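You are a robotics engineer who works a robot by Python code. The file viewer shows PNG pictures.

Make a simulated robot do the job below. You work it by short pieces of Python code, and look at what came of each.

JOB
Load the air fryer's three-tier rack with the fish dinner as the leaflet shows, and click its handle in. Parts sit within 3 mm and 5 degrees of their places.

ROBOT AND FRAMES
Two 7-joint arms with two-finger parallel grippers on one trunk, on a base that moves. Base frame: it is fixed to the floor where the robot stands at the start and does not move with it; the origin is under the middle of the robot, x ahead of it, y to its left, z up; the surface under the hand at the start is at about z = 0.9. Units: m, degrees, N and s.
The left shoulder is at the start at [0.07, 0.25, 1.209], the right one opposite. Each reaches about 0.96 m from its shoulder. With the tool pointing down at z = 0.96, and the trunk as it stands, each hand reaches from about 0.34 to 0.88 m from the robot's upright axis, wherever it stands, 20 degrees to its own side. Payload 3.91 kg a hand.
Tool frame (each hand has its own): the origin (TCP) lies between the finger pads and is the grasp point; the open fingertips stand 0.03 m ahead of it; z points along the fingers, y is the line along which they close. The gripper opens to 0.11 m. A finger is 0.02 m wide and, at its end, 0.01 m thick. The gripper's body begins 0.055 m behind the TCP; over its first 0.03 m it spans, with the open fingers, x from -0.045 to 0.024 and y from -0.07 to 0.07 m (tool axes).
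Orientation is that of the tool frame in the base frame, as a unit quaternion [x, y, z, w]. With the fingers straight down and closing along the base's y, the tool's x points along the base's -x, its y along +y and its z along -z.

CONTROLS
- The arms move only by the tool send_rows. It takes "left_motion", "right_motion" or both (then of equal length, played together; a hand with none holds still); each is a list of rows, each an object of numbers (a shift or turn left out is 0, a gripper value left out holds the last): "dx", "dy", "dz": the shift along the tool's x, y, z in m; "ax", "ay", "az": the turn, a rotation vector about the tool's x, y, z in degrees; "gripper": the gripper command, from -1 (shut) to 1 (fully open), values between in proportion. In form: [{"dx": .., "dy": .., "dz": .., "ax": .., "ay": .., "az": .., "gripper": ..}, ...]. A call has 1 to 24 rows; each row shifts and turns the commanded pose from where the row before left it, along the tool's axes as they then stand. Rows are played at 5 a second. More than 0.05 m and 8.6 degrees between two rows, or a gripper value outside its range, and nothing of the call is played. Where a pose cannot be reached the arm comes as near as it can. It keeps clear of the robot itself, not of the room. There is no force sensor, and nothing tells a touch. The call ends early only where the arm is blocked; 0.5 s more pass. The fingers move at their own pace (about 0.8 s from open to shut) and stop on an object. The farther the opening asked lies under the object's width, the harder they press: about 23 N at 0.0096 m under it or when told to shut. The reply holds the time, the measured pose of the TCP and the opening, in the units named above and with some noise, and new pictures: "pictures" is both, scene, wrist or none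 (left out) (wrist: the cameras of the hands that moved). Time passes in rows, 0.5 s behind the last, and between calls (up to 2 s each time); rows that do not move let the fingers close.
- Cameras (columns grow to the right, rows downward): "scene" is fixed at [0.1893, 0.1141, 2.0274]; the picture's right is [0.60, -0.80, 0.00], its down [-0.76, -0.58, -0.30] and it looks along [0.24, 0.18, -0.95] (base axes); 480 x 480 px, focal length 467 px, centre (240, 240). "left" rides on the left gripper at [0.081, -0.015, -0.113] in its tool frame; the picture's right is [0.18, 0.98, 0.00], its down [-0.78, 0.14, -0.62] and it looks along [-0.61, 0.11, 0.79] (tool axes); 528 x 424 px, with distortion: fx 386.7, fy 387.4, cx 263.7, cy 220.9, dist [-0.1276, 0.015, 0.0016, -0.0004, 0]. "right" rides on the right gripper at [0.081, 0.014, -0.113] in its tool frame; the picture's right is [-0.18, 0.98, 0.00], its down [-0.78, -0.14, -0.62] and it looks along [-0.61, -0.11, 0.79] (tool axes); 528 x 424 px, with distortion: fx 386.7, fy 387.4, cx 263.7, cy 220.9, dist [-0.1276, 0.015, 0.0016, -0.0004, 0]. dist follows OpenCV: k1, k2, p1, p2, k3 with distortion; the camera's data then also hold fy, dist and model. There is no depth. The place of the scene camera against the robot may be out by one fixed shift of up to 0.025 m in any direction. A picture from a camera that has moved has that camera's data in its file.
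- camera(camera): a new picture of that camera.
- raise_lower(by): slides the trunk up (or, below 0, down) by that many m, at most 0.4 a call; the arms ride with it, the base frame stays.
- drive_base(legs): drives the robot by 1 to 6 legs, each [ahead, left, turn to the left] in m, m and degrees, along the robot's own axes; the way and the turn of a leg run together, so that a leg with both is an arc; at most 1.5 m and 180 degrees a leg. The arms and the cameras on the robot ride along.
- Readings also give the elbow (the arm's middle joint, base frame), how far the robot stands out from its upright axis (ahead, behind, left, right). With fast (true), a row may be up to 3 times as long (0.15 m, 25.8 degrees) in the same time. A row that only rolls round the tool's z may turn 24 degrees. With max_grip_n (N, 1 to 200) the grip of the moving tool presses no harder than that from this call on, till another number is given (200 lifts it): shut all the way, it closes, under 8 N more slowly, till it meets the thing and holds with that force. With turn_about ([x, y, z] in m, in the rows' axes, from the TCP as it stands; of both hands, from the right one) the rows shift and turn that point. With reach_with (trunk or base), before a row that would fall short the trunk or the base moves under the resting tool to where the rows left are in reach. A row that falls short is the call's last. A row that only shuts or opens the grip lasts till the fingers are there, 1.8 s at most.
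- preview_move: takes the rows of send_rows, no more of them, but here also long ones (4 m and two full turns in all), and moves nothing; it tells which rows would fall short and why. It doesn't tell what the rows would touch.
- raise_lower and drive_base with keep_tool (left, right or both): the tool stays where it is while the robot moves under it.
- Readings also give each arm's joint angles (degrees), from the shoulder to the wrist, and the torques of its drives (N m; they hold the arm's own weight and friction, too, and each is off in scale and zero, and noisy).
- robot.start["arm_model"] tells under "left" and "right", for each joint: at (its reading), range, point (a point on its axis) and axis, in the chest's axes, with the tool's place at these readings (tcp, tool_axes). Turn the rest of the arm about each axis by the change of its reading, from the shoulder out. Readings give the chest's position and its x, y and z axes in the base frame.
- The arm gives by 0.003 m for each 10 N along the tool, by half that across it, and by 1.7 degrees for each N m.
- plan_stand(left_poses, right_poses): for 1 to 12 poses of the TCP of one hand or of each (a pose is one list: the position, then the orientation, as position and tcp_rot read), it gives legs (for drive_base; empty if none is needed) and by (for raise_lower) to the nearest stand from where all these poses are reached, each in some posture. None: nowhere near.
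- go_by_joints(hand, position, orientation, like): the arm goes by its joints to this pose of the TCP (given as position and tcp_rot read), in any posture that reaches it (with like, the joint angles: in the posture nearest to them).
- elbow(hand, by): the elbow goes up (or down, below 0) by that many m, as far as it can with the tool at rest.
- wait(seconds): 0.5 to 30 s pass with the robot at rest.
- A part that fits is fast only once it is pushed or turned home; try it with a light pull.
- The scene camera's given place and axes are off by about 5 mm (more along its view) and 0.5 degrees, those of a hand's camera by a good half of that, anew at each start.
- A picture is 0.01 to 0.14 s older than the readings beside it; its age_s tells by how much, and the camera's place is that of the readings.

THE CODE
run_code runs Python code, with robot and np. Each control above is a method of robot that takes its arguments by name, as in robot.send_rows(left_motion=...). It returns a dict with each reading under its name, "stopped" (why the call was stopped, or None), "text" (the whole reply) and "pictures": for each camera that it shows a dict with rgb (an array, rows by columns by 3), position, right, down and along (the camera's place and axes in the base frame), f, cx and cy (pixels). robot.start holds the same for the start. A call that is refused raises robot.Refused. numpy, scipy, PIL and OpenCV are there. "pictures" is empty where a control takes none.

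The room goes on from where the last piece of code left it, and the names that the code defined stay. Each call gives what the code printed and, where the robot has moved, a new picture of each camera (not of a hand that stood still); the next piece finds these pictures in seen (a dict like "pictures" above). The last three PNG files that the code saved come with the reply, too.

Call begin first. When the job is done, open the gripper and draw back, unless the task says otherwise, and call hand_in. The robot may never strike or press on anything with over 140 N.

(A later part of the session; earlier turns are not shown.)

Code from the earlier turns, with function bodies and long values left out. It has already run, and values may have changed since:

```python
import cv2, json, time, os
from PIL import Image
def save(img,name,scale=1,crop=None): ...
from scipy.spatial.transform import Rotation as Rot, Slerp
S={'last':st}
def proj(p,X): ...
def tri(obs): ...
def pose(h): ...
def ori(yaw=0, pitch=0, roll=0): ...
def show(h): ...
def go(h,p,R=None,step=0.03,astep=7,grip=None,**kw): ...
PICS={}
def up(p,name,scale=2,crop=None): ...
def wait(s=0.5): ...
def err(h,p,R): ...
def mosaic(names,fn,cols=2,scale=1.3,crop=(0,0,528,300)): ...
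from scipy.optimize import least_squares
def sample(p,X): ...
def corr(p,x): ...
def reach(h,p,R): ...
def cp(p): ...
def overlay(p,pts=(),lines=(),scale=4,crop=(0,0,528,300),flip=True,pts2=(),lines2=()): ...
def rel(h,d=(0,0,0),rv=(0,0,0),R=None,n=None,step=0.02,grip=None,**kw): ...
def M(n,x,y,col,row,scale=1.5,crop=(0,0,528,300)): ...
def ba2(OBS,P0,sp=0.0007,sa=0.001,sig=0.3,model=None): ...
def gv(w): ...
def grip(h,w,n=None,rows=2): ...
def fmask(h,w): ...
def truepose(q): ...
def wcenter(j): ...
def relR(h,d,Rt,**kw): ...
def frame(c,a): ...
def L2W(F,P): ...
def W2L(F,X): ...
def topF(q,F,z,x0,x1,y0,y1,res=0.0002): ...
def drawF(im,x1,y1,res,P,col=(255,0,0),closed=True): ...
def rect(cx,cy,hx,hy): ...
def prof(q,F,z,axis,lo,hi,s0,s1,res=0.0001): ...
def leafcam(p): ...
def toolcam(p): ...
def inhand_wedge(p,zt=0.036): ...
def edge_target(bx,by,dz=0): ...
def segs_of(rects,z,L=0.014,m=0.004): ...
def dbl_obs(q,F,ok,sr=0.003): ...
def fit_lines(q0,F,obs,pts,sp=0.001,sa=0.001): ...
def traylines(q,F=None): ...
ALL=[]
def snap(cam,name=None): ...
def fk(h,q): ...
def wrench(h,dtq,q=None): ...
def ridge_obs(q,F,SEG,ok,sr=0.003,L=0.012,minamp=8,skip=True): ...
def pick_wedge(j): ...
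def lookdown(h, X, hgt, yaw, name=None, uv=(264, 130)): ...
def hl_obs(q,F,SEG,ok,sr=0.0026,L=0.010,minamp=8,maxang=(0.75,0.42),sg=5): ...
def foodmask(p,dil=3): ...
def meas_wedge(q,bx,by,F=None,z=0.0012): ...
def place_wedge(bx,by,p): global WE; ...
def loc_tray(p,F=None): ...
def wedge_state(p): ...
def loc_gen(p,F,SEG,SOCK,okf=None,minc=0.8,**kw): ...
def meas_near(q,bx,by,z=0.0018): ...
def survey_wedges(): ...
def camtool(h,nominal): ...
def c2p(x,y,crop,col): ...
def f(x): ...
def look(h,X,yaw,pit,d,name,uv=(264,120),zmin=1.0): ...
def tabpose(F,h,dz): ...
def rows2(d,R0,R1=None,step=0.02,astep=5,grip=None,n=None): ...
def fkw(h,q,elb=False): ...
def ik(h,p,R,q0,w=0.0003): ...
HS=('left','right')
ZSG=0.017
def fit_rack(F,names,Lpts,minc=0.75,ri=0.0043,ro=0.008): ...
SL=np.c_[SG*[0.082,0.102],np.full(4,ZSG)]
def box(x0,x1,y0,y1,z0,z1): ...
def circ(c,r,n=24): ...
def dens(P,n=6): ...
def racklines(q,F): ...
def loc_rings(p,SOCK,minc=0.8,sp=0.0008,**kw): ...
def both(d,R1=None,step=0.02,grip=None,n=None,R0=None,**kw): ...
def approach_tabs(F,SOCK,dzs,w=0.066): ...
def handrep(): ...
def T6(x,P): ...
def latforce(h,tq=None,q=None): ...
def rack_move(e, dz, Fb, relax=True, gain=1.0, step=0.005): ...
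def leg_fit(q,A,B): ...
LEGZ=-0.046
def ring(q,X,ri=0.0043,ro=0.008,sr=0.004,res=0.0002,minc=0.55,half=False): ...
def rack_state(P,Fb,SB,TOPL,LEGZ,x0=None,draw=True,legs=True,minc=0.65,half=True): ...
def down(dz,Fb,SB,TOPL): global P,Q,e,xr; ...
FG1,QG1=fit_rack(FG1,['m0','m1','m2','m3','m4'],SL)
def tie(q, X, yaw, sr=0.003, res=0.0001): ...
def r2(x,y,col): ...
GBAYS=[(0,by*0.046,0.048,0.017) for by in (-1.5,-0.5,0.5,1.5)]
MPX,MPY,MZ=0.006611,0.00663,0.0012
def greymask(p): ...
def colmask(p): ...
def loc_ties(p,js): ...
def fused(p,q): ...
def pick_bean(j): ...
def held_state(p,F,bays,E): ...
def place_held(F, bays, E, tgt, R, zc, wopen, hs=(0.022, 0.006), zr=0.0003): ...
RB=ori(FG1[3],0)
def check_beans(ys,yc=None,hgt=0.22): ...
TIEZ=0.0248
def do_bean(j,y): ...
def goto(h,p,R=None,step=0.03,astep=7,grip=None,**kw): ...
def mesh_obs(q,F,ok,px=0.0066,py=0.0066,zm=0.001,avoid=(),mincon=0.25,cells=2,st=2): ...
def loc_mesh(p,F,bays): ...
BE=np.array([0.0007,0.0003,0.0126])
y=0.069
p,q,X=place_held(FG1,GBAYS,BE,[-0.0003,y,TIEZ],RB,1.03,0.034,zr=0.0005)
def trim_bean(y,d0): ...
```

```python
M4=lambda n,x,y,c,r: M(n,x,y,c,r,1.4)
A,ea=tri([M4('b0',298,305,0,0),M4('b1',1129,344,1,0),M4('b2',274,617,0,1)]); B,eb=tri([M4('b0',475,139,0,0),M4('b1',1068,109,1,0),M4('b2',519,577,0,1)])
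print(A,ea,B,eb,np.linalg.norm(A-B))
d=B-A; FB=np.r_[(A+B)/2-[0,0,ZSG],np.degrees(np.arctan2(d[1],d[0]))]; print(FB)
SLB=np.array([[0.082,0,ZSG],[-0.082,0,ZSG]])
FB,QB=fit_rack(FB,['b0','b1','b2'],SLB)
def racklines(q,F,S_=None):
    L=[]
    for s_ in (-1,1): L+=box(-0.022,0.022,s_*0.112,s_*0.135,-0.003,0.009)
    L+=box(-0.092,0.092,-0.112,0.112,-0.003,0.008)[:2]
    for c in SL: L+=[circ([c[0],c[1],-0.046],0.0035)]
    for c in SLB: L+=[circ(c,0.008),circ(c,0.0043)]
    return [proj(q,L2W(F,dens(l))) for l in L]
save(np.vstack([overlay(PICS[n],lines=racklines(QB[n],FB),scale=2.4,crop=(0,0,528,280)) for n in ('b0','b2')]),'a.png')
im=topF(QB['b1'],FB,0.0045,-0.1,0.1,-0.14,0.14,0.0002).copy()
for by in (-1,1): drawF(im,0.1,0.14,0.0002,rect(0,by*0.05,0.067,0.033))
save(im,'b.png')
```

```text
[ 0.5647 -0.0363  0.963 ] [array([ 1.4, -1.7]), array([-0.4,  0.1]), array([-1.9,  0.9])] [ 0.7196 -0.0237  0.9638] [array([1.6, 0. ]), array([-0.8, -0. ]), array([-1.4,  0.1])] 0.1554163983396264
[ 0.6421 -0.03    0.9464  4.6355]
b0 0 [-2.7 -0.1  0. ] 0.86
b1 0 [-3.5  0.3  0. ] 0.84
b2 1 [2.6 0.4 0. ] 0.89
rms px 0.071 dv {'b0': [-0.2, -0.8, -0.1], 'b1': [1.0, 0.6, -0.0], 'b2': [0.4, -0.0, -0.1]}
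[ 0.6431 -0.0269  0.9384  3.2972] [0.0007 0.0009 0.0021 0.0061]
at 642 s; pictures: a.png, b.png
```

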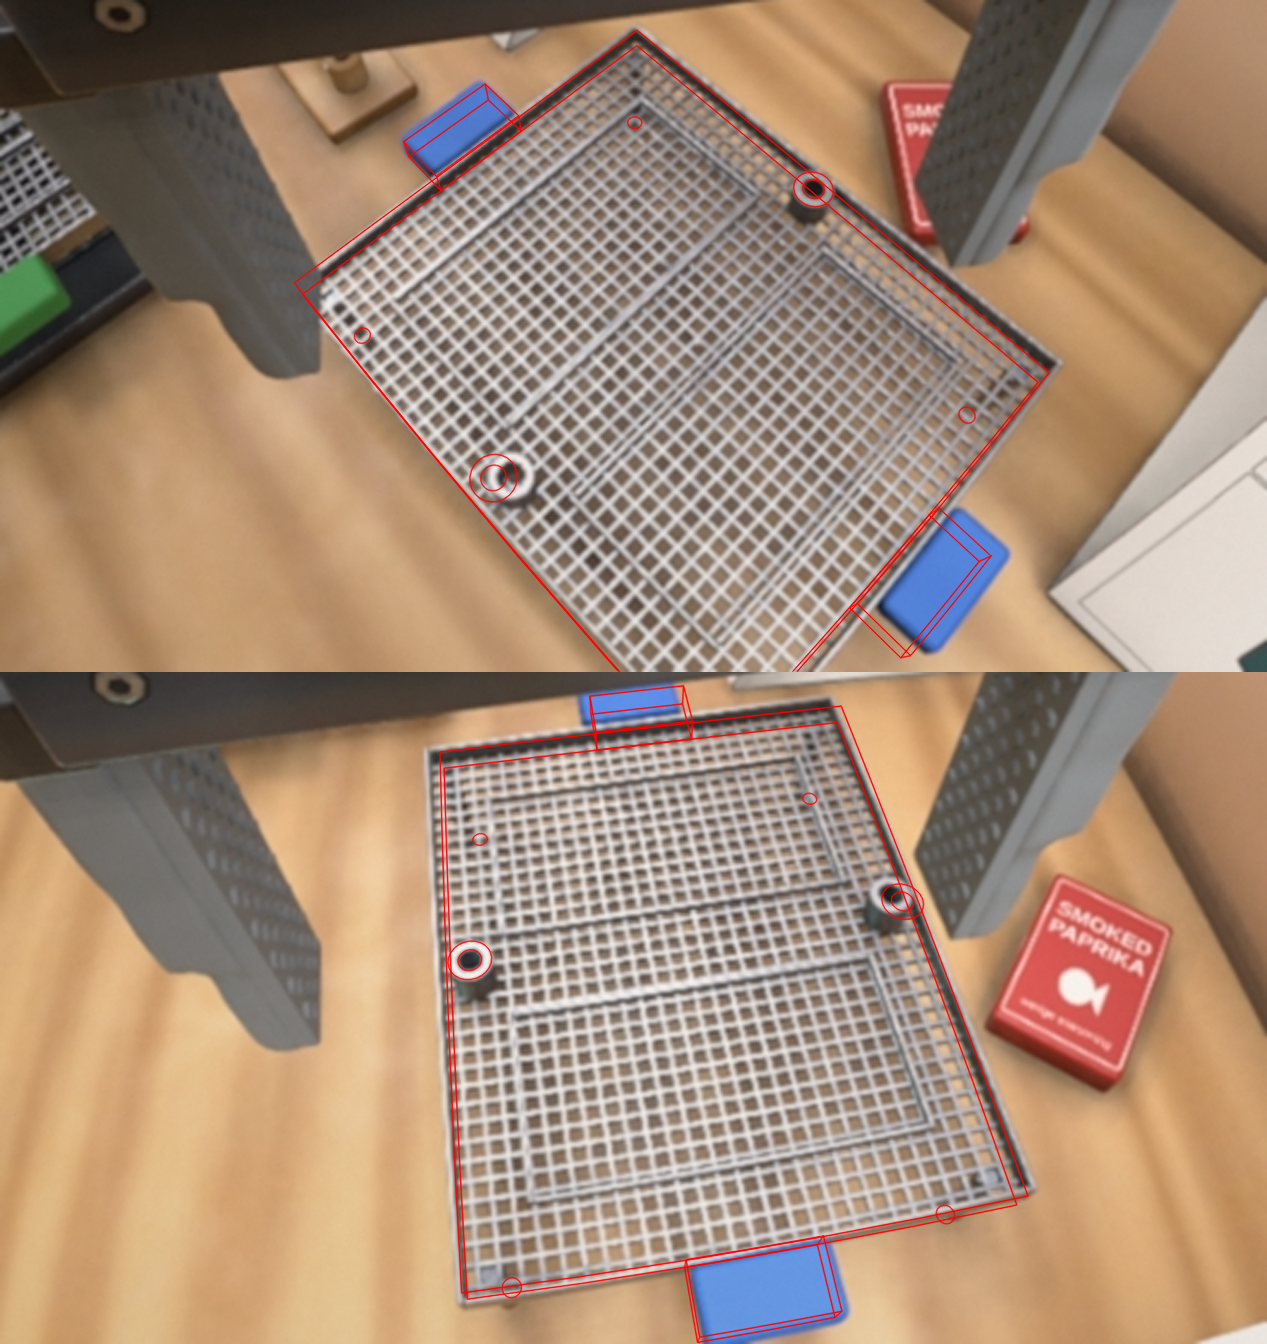

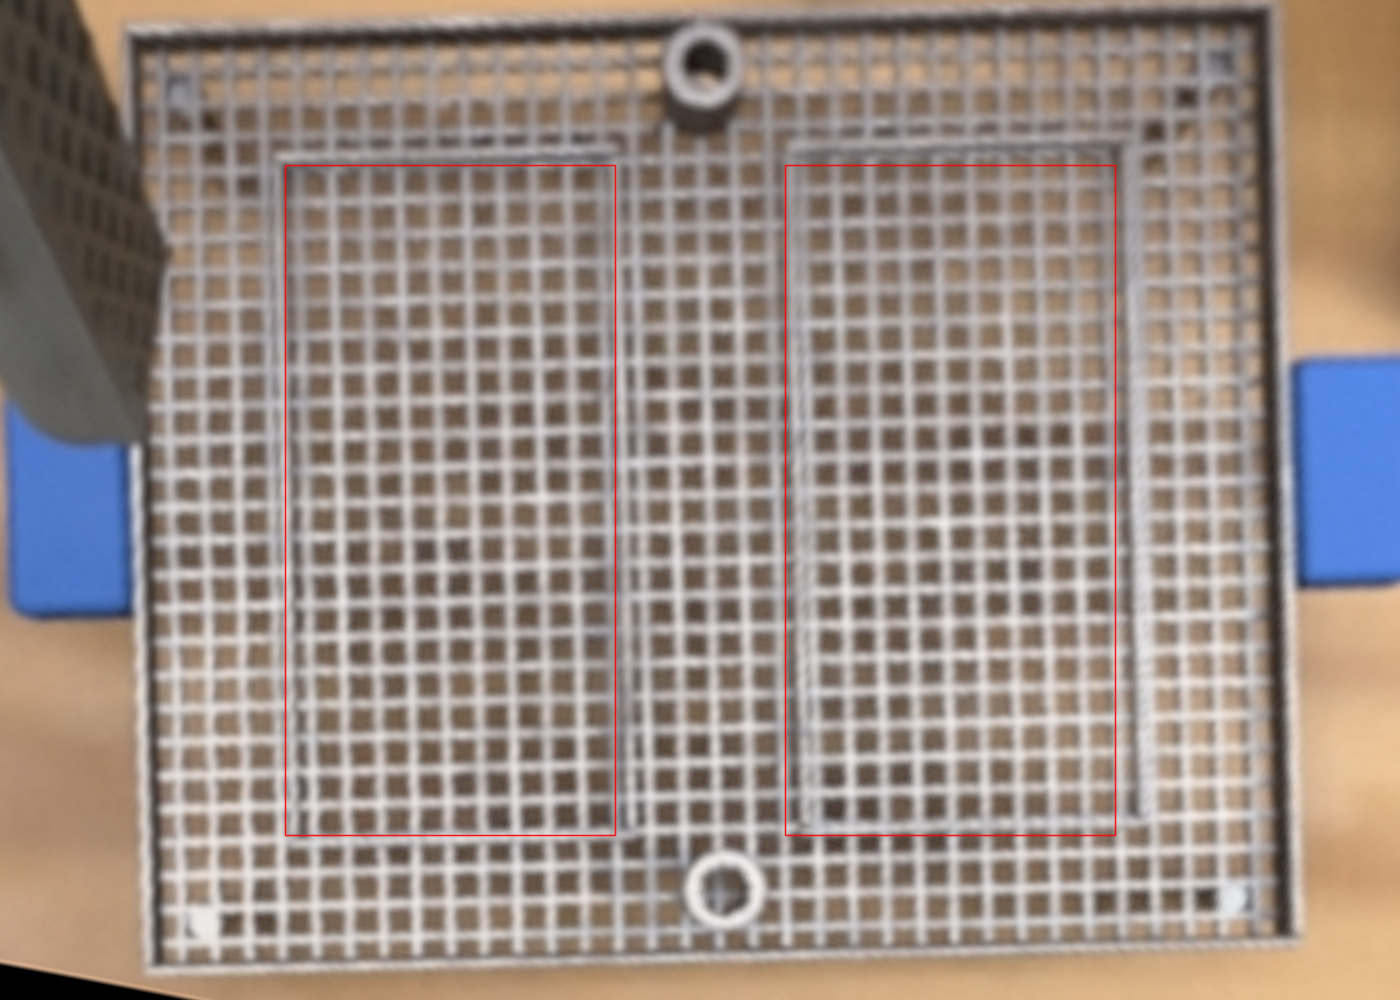

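```python
SLB=np.array([[0.078,0,ZSG],[-0.078,0,ZSG]]); FB=np.r_[(A+B)/2-[0,0,ZSG],np.degrees(np.arctan2(d[1],d[0]))]
FB,QB=fit_rack(FB,['b0','b1','b2'],SLB,minc=0.6)
BBAYS=[(0,by*0.05,0.066,0.033) for by in (-1,1)]
def fit_rack_mesh(F,Q,bays,RL,minc=0.7):
    O=[];Ls=[]
    for n,q in Q.items():
        o=mesh_obs(q,F,(fmask(q['hand'],q['width'])>0)&~(colmask(q) if bays is GBAYS else False),MPX,MPY,MZ,avoid=bays)
        dd=np.array([a[1] for a in o]); print(n,len(o),(dd.mean(0)*1000).round(2),(dd.std(0)*1000).round(2))
        for c,d_,uv in o[::2]: O.append((n,len(Ls),uv)); Ls.append(c)
        for X in RL:
            r=ring(q,L2W(F,X),minc=minc)
            if r is not None: O.append((n,len(Ls),proj(q,r[0])[0])); Ls.append(X); print('  ring',(W2L(F,r[0])*1000).round(1))
    Ls=np.array(Ls)
    x,sd,Q=ba2(O,[F[0],F[1],F[2],F[3]/100],model=lambda x:L2W([x[0],x[1],x[2],x[3]*100],Ls))
    F=np.array([x[0],x[1],x[2],x[3]*100]); print(F,sd); return F,Q
FB,QB=fit_rack_mesh(FB,QB,BBAYS,SLB)
save(np.vstack([overlay(PICS[n],lines=racklines(QB[n],FB),scale=2.4,crop=(0,0,528,280)) for n in ('b0','b2')]),'a.png')
im=topF(QB['b1'],FB,0.0045,-0.1,0.1,-0.14,0.14,0.0002).copy()
for b in BBAYS: drawF(im,0.1,0.14,0.0002,rect(*b))
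save(im,'b.png')
```

```text
b0 0 [1.3 0.2 0. ] 0.86
b0 1 [1.9 0.6 0. ] 0.85
b1 0 [0.5 0.6 0. ] 0.85
b1 1 [0.6 0.4 0. ] 0.87
b2 0 [-1.3  0.1  0. ] 0.89
b2 1 [-1.4  0.1  0. ] 0.89
rms px 0.124 dv {'b0': [0.6, -0.5, -0.6], 'b1': [-0.1, 0.0, 0.0], 'b2': [-1.8, 0.1, 0.3]}
[ 0.6428 -0.0296  0.9461  4.6312] [0.0006 0.0005 0.0007 0.001 ]
b0 90 [-0.01 -0.03  0.  ] [0.08 0.09 0.  ]
  ring [77.8 -0.2 17. ]
  ring [-77.8   0.1  17. ]
b1 95 [-0.03 -0.02  0.  ] [0.1  0.16 0.  ]
  ring [78.   0.1 17. ]
  ring [-78.   -0.1  17. ]
b2 94 [0.03 0.09 0.  ] [0.11 0.15 0.  ]
  ring [78.1  0.  17. ]
  ring [-78.2  -0.   17. ]
rms px 0.109 dv {'b0': [0.6, -0.5, -0.7], 'b1': [-0.2, 0.1, 0.0], 'b2': [-1.6, 0.2, 0.5]}
[ 0.6428 -0.0297  0.9464  4.6713] [0.0006 0.0005 0.0005 0.0004]
at 642 s; pictures: a.png, b.png
```

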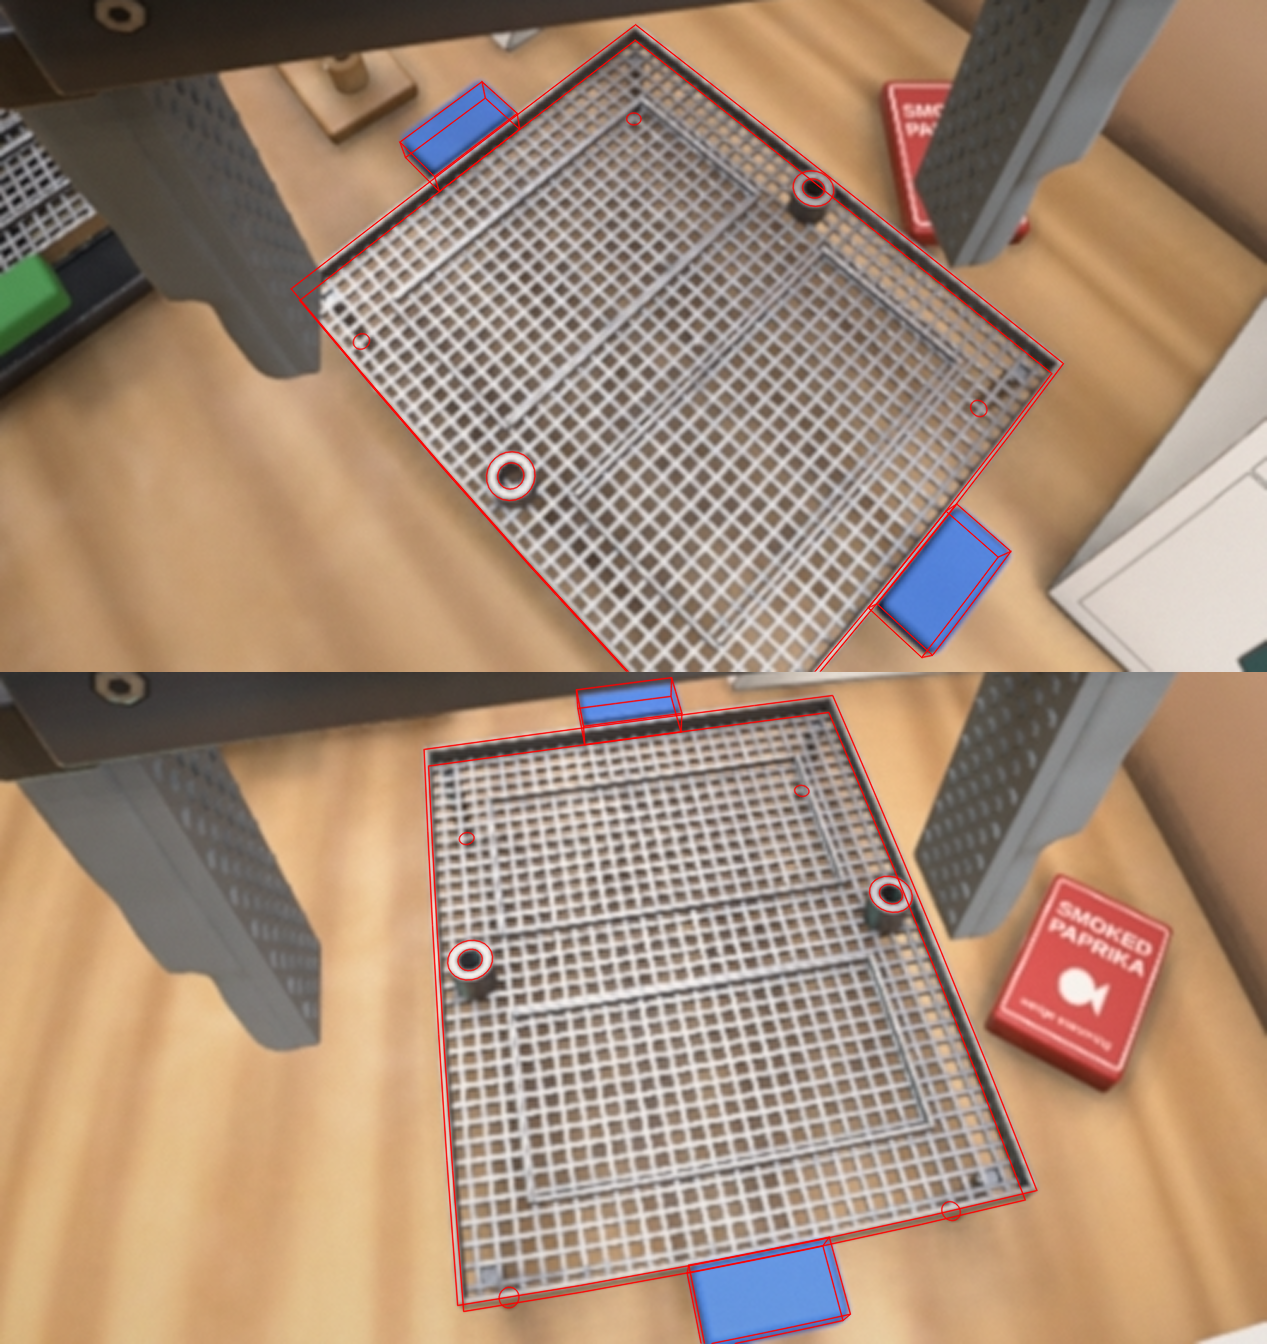

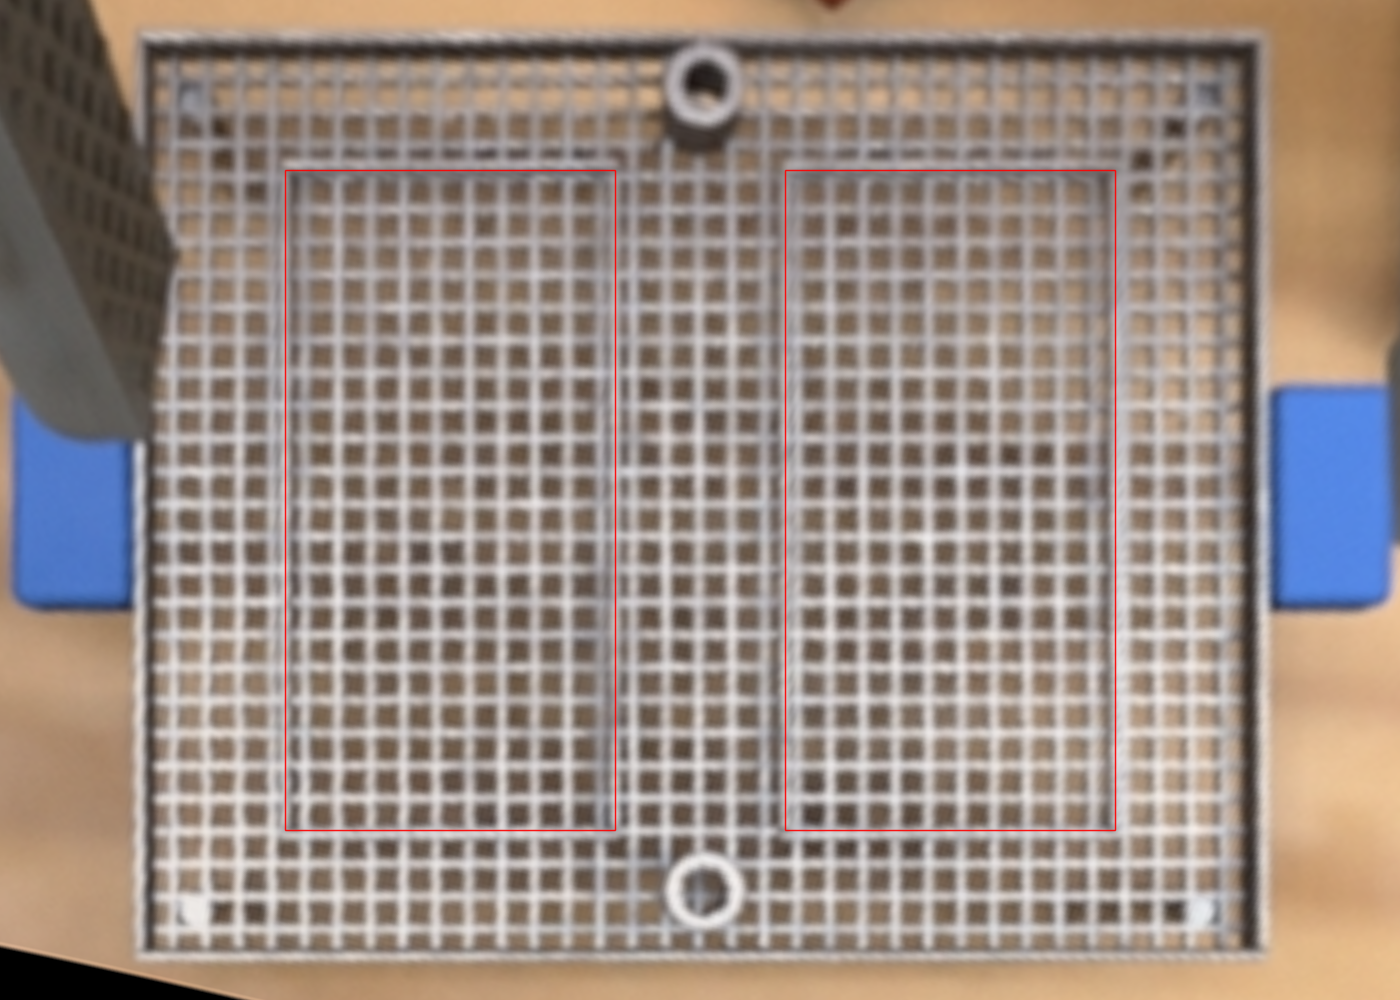

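```python
goto('left',[0.45,0.28,1.12],ori(-40,0))
t,R=tabpose(FB,'right',0.085); assert reach('right',t,R); goto('right',t,R,grip=gv(0.066)); show('right')
goto('left',[0.52,0.12,1.10],ori(-80,0))
t,R=tabpose(FB,'left',0.085); assert reach('left',t,R); goto('left',t,R,grip=gv(0.066)); show('left'); print(S['last']['left_elbow'],S['last']['right_elbow'])
R0={h:pose(h)[1] for h in HS}
segs=[(0,0,-0.065),(0,0,0.10),(-0.2,0,0),(0,0.29,0),(0,0,-0.05)]
mv={h+'_motion':[] for h in HS}
for d in segs:
    m=rows2({h:d for h in HS},R0,step=0.05)
    for k in m: mv[k]+=m[k]
print(robot.preview_move(**mv)['text'])
ims=[]
for h in HS:
    p=snap(h); q=loc_mesh(p,FB,BBAYS); print(q['info'],(W2L(FB,truepose(q)[0])*1000).round(1)); ims.append(overlay(p,lines=racklines(q,FB),scale=2.4,crop=(0,0,528,280)))
save(np.vstack(ims),'a.png')
```

```text
right p [ 0.6568 -0.1572  1.0269] yaw,pitch,roll [94.46 -0.08 -0.08] w 0.0664 q [90.6, 32.4, -90.1, 86.8, 90.1, -90.1, -39.9]
left p [0.6318 0.0961 1.0333] yaw,pitch,roll [-85.22  -0.24   0.09] w 0.0658 q [84.1, 26.5, -80.6, 89.2, 84.1, -96.6, -23.2]
[0.4365, 0.4114, 1.1836] [0.4221, -0.4462, 1.2192]
every row is in reach
mesh 101 med 0.15 shift [ 0.4 -0.1  0.9] [ -0.2 126.3  85.4]
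mesh 92 med 0.08 shift [-0.9  0.7 -1.6] [   2.6 -130.    79.9]
at 652 s; pictures: scene, right, left, a.png
```

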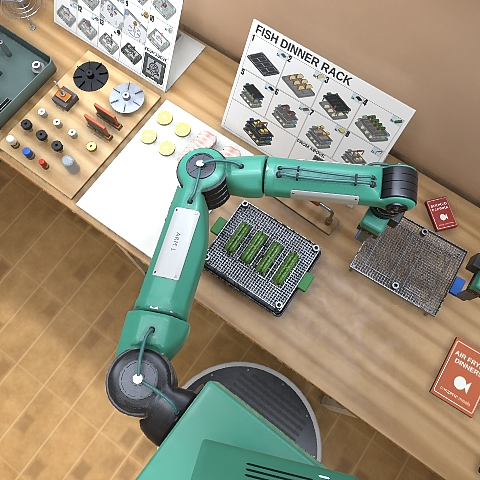

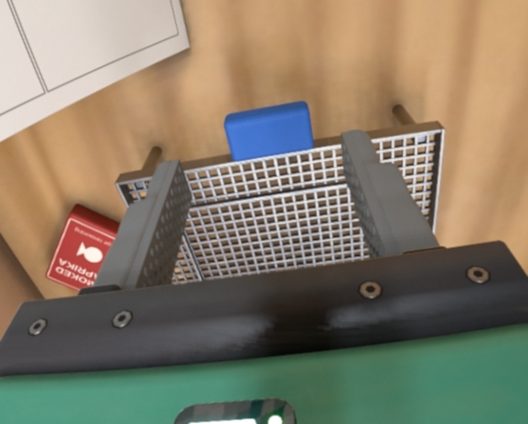

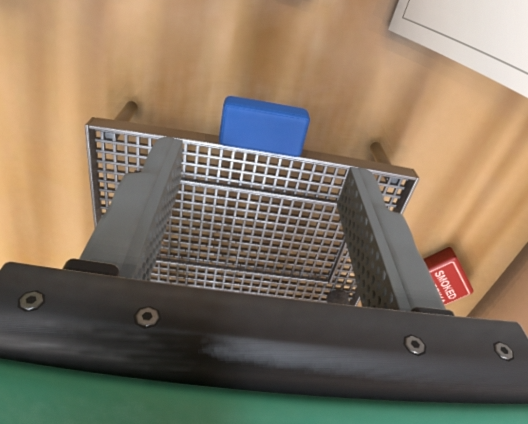

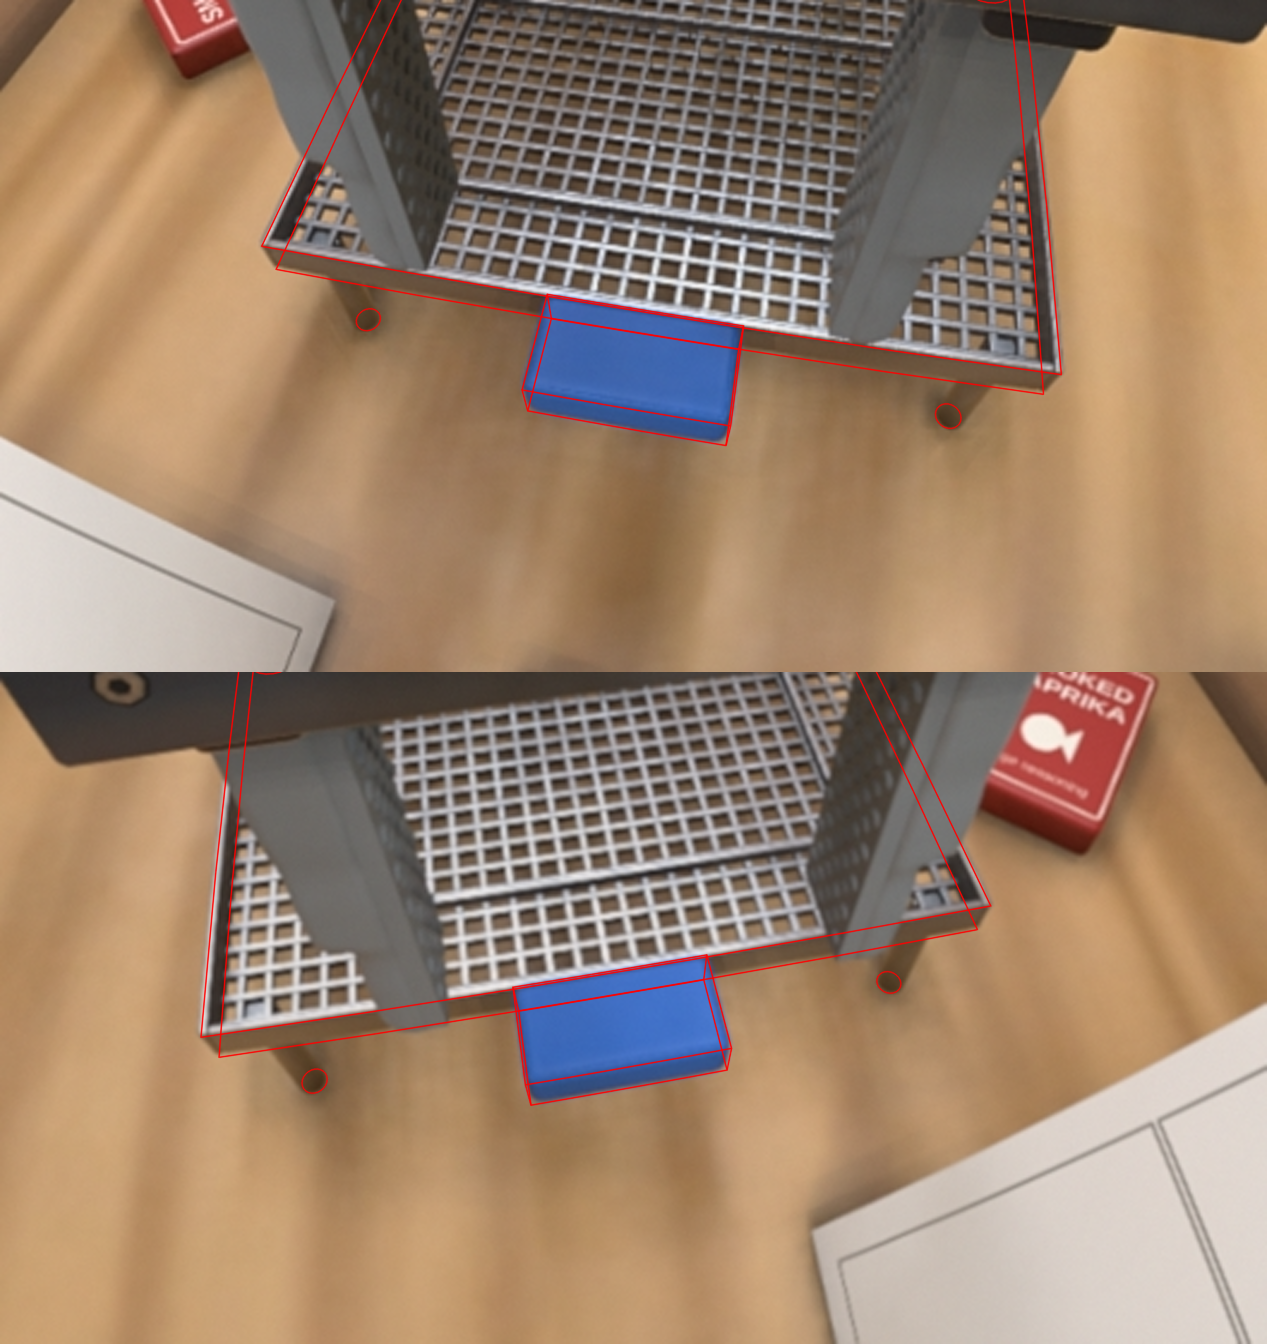

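```python
MAXR=[0.95]
import types
def mesh_obs(q,F,ok,px=0.0066,py=0.0066,zm=0.001,avoid=(),mincon=0.25,cells=2,st=2):
    out=[]; n=8*cells; g=(np.arange(n)+0.5)/n*cells-cells/2; cam=W2L(F,q['position'])
    for i in range(-12,13,st):
        for j in range(-15,15,st):
            cx,cy=(i+0.5)*px,(j+0.5)*py
            if abs(cx)>0.078 or abs(cy)>0.098 or (abs(cx)>0.064 and abs(cy)>0.085): continue
            if avoid is BBAYS and abs(cx)>0.06 and abs(cy)<0.02: continue
            if np.hypot(cx-cam[0],cy-cam[1])/cam[2]>MAXR[0]: continue
            if any(abs(cx-a)<hx+px*cells/2+0.002 and abs(cy-b)<hy+py*cells/2+0.002 and not(abs(cx-a)<hx-px*cells/2-0.003 and abs(cy-b)<hy-py*cells/2-0.003) for a,b,hx,hy in avoid): continue
            P=np.stack(np.meshgrid(cx+g*px,cy+g*py,indexing='ij')+(np.full((n,n),zm),),-1); Wp=L2W(F,P)
            uv=np.round(proj(q,Wp[::3,::3].reshape(-1,3))).astype(int)
            if (uv<0).any() or (uv[:,0]>527).any() or (uv[:,1]>423).any() or not ok[uv[:,1],uv[:,0]].all(): continue
            v=sample(q,Wp)[...,2]; v=v-v.mean()
            ax=(v.mean(1)*np.exp(2j*np.pi*P[:,0,0]/px)).mean(); ay=(v.mean(0)*np.exp(2j*np.pi*P[0,:,1]/py)).mean()
            if min(abs(ax),abs(ay))<mincon*v.std() or v.std()<12: continue
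            d=np.array([np.angle(ax)*px,np.angle(ay)*py,0])/(2*np.pi); c=np.array([cx,cy,zm])
            out.append((c,d,proj(q,L2W(F,c+d))[0]))
    return out
MAXR[0]=1.25
for dz in (0.05,0.02,0.02,None):
    d={};R1={}
    for h in HS:
        p=snap(h); q=loc_mesh(p,FB,BBAYS); tp,tR=truepose(q); t,R1[h]=tabpose(FB,h,dz or 0.02)
        d[h]=t-tp; print(h,q['info'],'at',(W2L(FB,tp)*1000).round(1),(W2L(FB,p['tcp'][0])*1000).round(1),'rot',np.degrees((tR*R1[h].inv()).as_rotvec()).round(2))
    if dz is None: break
    both(d,R1 if dz>0.03 else None,grip=gv(0.066),step=0.012); wait()
mosaic(ALL[-2:],'a.png',2,1.5)
```

```text
left mesh 104 med 0.15 shift [ 0.4 -0.1  0.9] at [ -0.2 126.3  85.4] [ -0.7 126.2  86.9] rot [ 0.49 -0.11  0.1 ]
right mesh 93 med 0.08 shift [-0.9  0.7 -1.6] at [   2.6 -130.    79.9] [   3.  -128.7   80.1] rot [-0.21  0.15 -0.28]
left mesh 57 med 0.19 shift [-1.  -1.2  2.4] at [ -0.6 125.   47.9] [ -0.3 124.6  50.3] rot [ 0.14 -0.08  0.21]
right mesh 33 med 0.07 shift [-1.5 -0.1 -0.3] at [  -1.  -124.8   49. ] [  -1.3 -123.4   49.6] rot [-0.15  0.16  0.2 ]
left mesh 9 med 0.11 shift [ 0.2 -0.9  1.1] at [  0.9 125.   20.3] [  0.4 123.9  22.8] rot [0.18 0.03 0.11]
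right mesh 8 med 0.16 shift [-0.3 -0.4  0.5] at [  -1.2 -125.7   21.7] [  -2.  -123.5   21.2] rot [-0.16  0.08  0.27]
left mesh 9 med 0.13 shift [ 0.7 -0.8  0. ] at [  0.1 125.8  20.1] [ -1.1 125.9  19.5] rot [ 0.11 -0.05  0.19]
right mesh 9 med 0.14 shift [-1.6 -0.1 -0.6] at [  -0.1 -124.3   19.7] [  -1.9 -123.2   21.3] rot [-0.17  0.21  0.24]
at 657 s; pictures: scene, right, left, a.png
```

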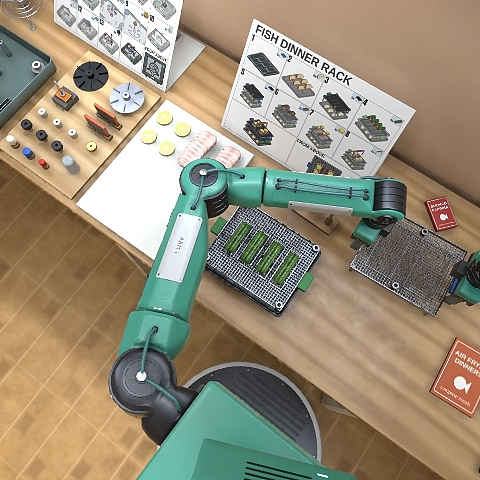

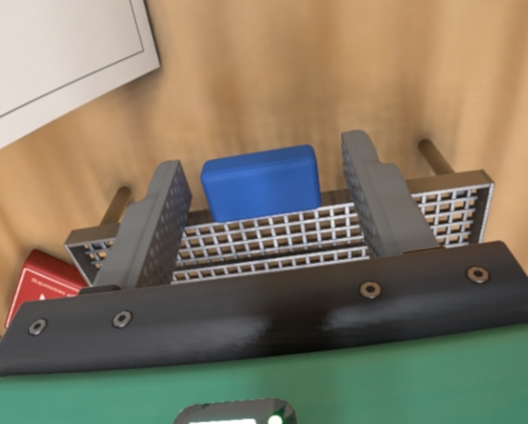

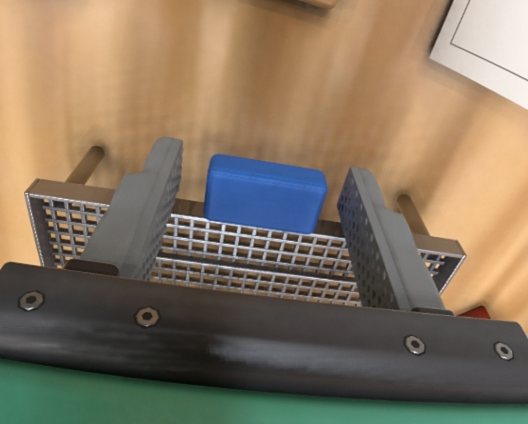

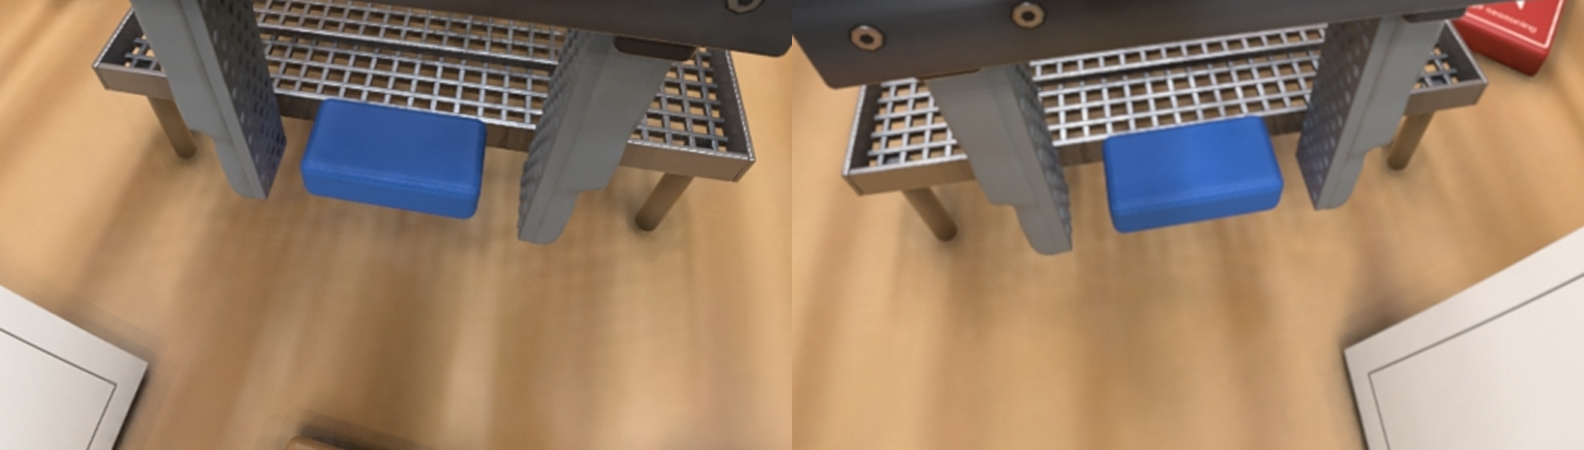

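```python
both({h:(0,0,0) for h in HS},grip=gv(0.047),n=3)
both({h:(0,0,0) for h in HS},grip=-1,n=4,max_grip_n=30); wait()
assert all(0.039<S['last'][h+'_gripper_width']<0.046 for h in HS)
B1={h:snap(h,'b1'+h) for h in HS}
def strain():
    f={h:latforce(h)[0] for h in HS}; return (f['right']-f['left'])/2   # + : left hand pulled toward -, i.e. hands too far apart along that axis
def carry(d,dyaw=0):
    st_=strain(); c=np.r_[np.clip(st_*0.00012,-0.0012,0.0012),0]*(np.abs(np.r_[st_,0])>2.5)*[0,1,0]
    a,b=pose('left')[0],pose('right')[0]; hv=(a-b)/2; dR=Rot.from_euler('z',dyaw,degrees=True); o=dR.apply(hv)-hv
    R0={h:pose(h)[1] for h in HS}
    both({'left':np.array(d)+o-c,'right':np.array(d)-o+c},{h:dR*R0[h] for h in HS},step=0.01,R0=R0); wait(); handrep(); print('   strain',strain().round(1))
carry((0,0,0.03)); B2={h:snap(h,'b2'+h) for h in HS}
carry((-0.02,0,0.07))
mid=lambda:(pose('left')[0]+pose('right')[0])/2
for k in range(2): carry((np.array([0.45,-0.02,1.067])-mid())/(2-k),(FG1[3]-FB[3])/2)
for k in range(3): carry((np.array([FG1[0],FG1[1],1.064])-mid())/(3-k))
P={h:snap(h,'b3'+h) for h in HS}
mosaic([B2['left'],B2['right'],P['left'],P['right']],'a.png',2,1.5)
```

```text
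mid [ 0.6421 -0.028   0.9968] span [-0.02    0.2493  0.0002] 0.2501 w [0.044, 0.0436] [[0.19, 0.03, -0.05], [-0.1, 0.59, 0.2]]
   strain [-0.6 -2.4]
mid [ 0.6219 -0.0287  1.0675] span [-0.022   0.248  -0.0016] 0.249 w [0.044, 0.0436] [[-0.11, -0.71, -0.12], [-1.04, -0.51, 0.23]]
   strain [-1.1  3. ]
mid [ 0.5358 -0.0241  1.0658] span [-0.017   0.2477 -0.0006] 0.2483 w [0.044, 0.0436] [[-0.1, -0.53, -0.06], [-0.75, -0.66, 0.14]]
   strain [-0.3  2.6]
mid [ 0.4508 -0.0202  1.068 ] span [-0.014   0.2498 -0.0007] 0.2502 w [0.044, 0.0436] [[0.11, 0.01, -0.14], [-0.47, 0.61, 0.12]]
   strain [-0.6 -2. ]
mid [0.4465 0.0746 1.0668] span [-0.0148  0.2489 -0.0004] 0.2493 w [0.044, 0.0436] [[0.3, 0.01, -0.13], [-0.8, 0.07, 0.17]]
   strain [-1.6 -0.9]
mid [0.4448 0.1703 1.0657] span [-0.0155  0.2479  0.0005] 0.2484 w [0.044, 0.0436] [[0.51, 0.23, -0.13], [-0.81, 0.86, 0.23]]
   strain [-1.5 -3.8]
mid [0.4389 0.2586 1.0644] span [-0.0153  0.2499  0.0001] 0.2504 w [0.044, 0.0436] [[0.29, -0.38, -0.22], [-1.03, -0.55, 0.27]]
   strain [-2.5  0.9]
at 679 s; pictures: scene, right, left, a.png
```

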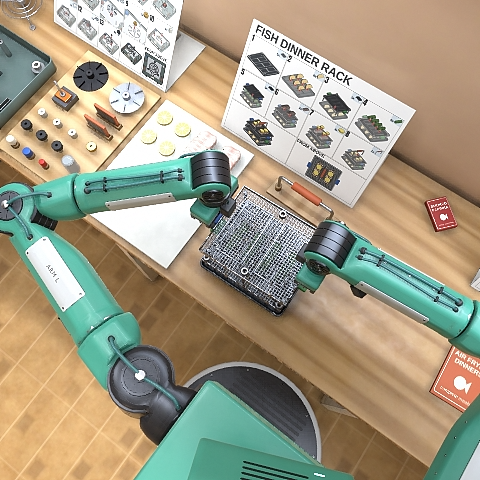

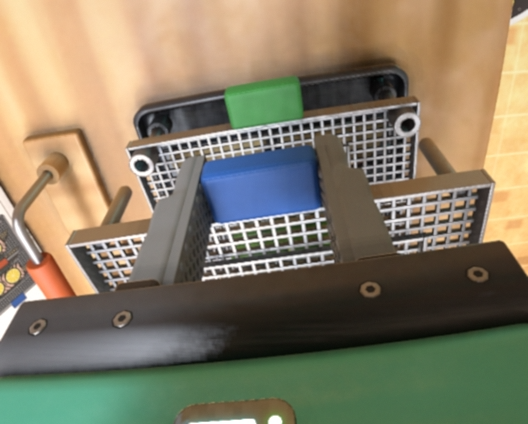

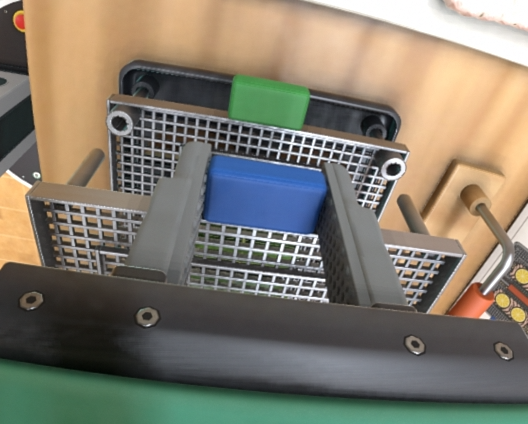

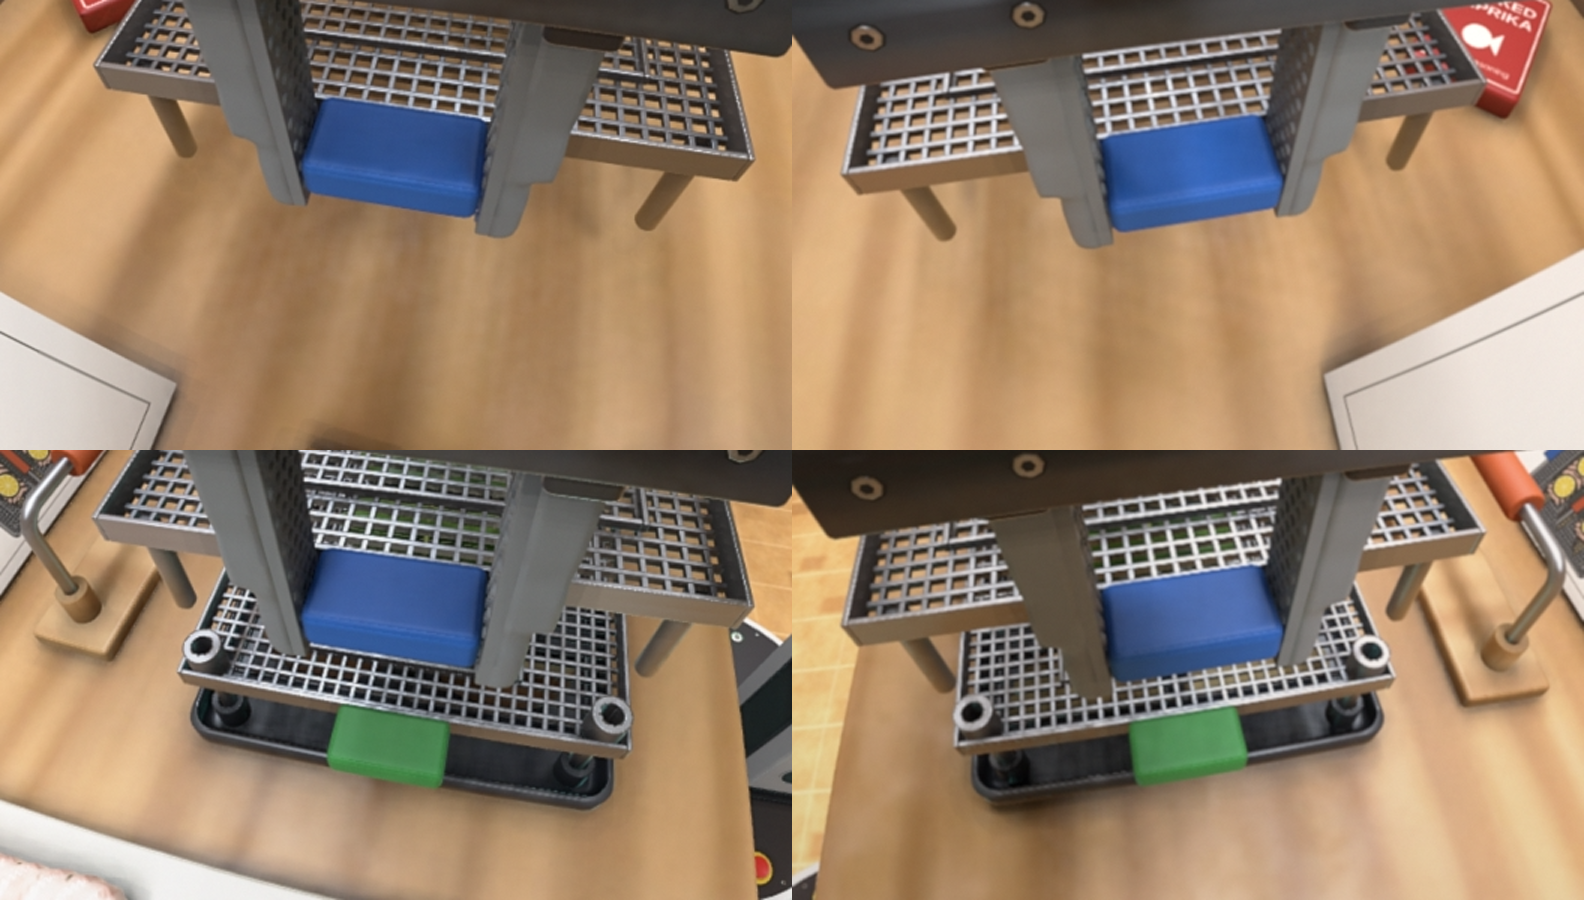

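```python
FIXED={}; SBG=L2W(FG1,SL)
xr,e,Q=rack_state(P,FG1,SBG,[],LEGZ,half=False)
print([o[3].round(1) for o in S['ob'] if o[1]=='l'])
FX={h:[(o[2],o[3]) for o in S['ob'] if o[1]=='l' and o[0]==h] for h in HS}
Image.open('legs.png').save('a.png')
assert np.abs(e[:,:2]).max()<0.007 and abs(e[:,2].mean()-0.03)<0.006
rack_move(e,0.012,FG1)
FIXED=FX
P={h:snap(h) for h in HS}; xr,e,Q=rack_state(P,FG1,SBG,[],LEGZ,legs=False,minc=0.5); print([P[h]['tq'] for h in HS])
```

```text
lb lb rb rb ll ll rl rl  res [0.5 0.5 0.4 0.1 0.6 0.6 0.7 0.3] cam shifts [-0.1 -0.8  0.8] [-0.2 -0.  -0.9] tilt [-0.2   0.01]
leg - socket mm [[-2.2, -1.8, 30.3], [0.5, -1.8, 31.0], [-2.2, -4.0, 30.4], [0.5, -4.0, 31.1]]
[array([402.2, 199.2]), array([ 97.5, 154.2]), array([125.8, 191. ]), array([424.3, 143.1])]
moved {'left': [2.4, 3.0, -18.3], 'right': [-1.0, 2.9, -19.1]} force [[1.2, -1.2], [-2.3, 3.1]]
lb lb rb rb ll ll rl rl  res [0.6 0.4 0.4 0.4 1.  0.6 0.8 0.5] cam shifts [-0.1 -0.6  0.2] [-2.1 -0.4  0.2] tilt [-0.17  0.01]
leg - socket mm [[0.1, 0.7, 11.7], [0.7, 0.7, 12.3], [0.1, 0.2, 11.8], [0.7, 0.2, 12.4]]
[[11.09, 2.56, 8.88, 0.36, -0.01, -0.49, -0.16], [29.68, 2.59, 9.72, -0.1, -0.81, -0.77, 0.27]]
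at 680 s; pictures: scene, right, left, a.png, legs.png
```

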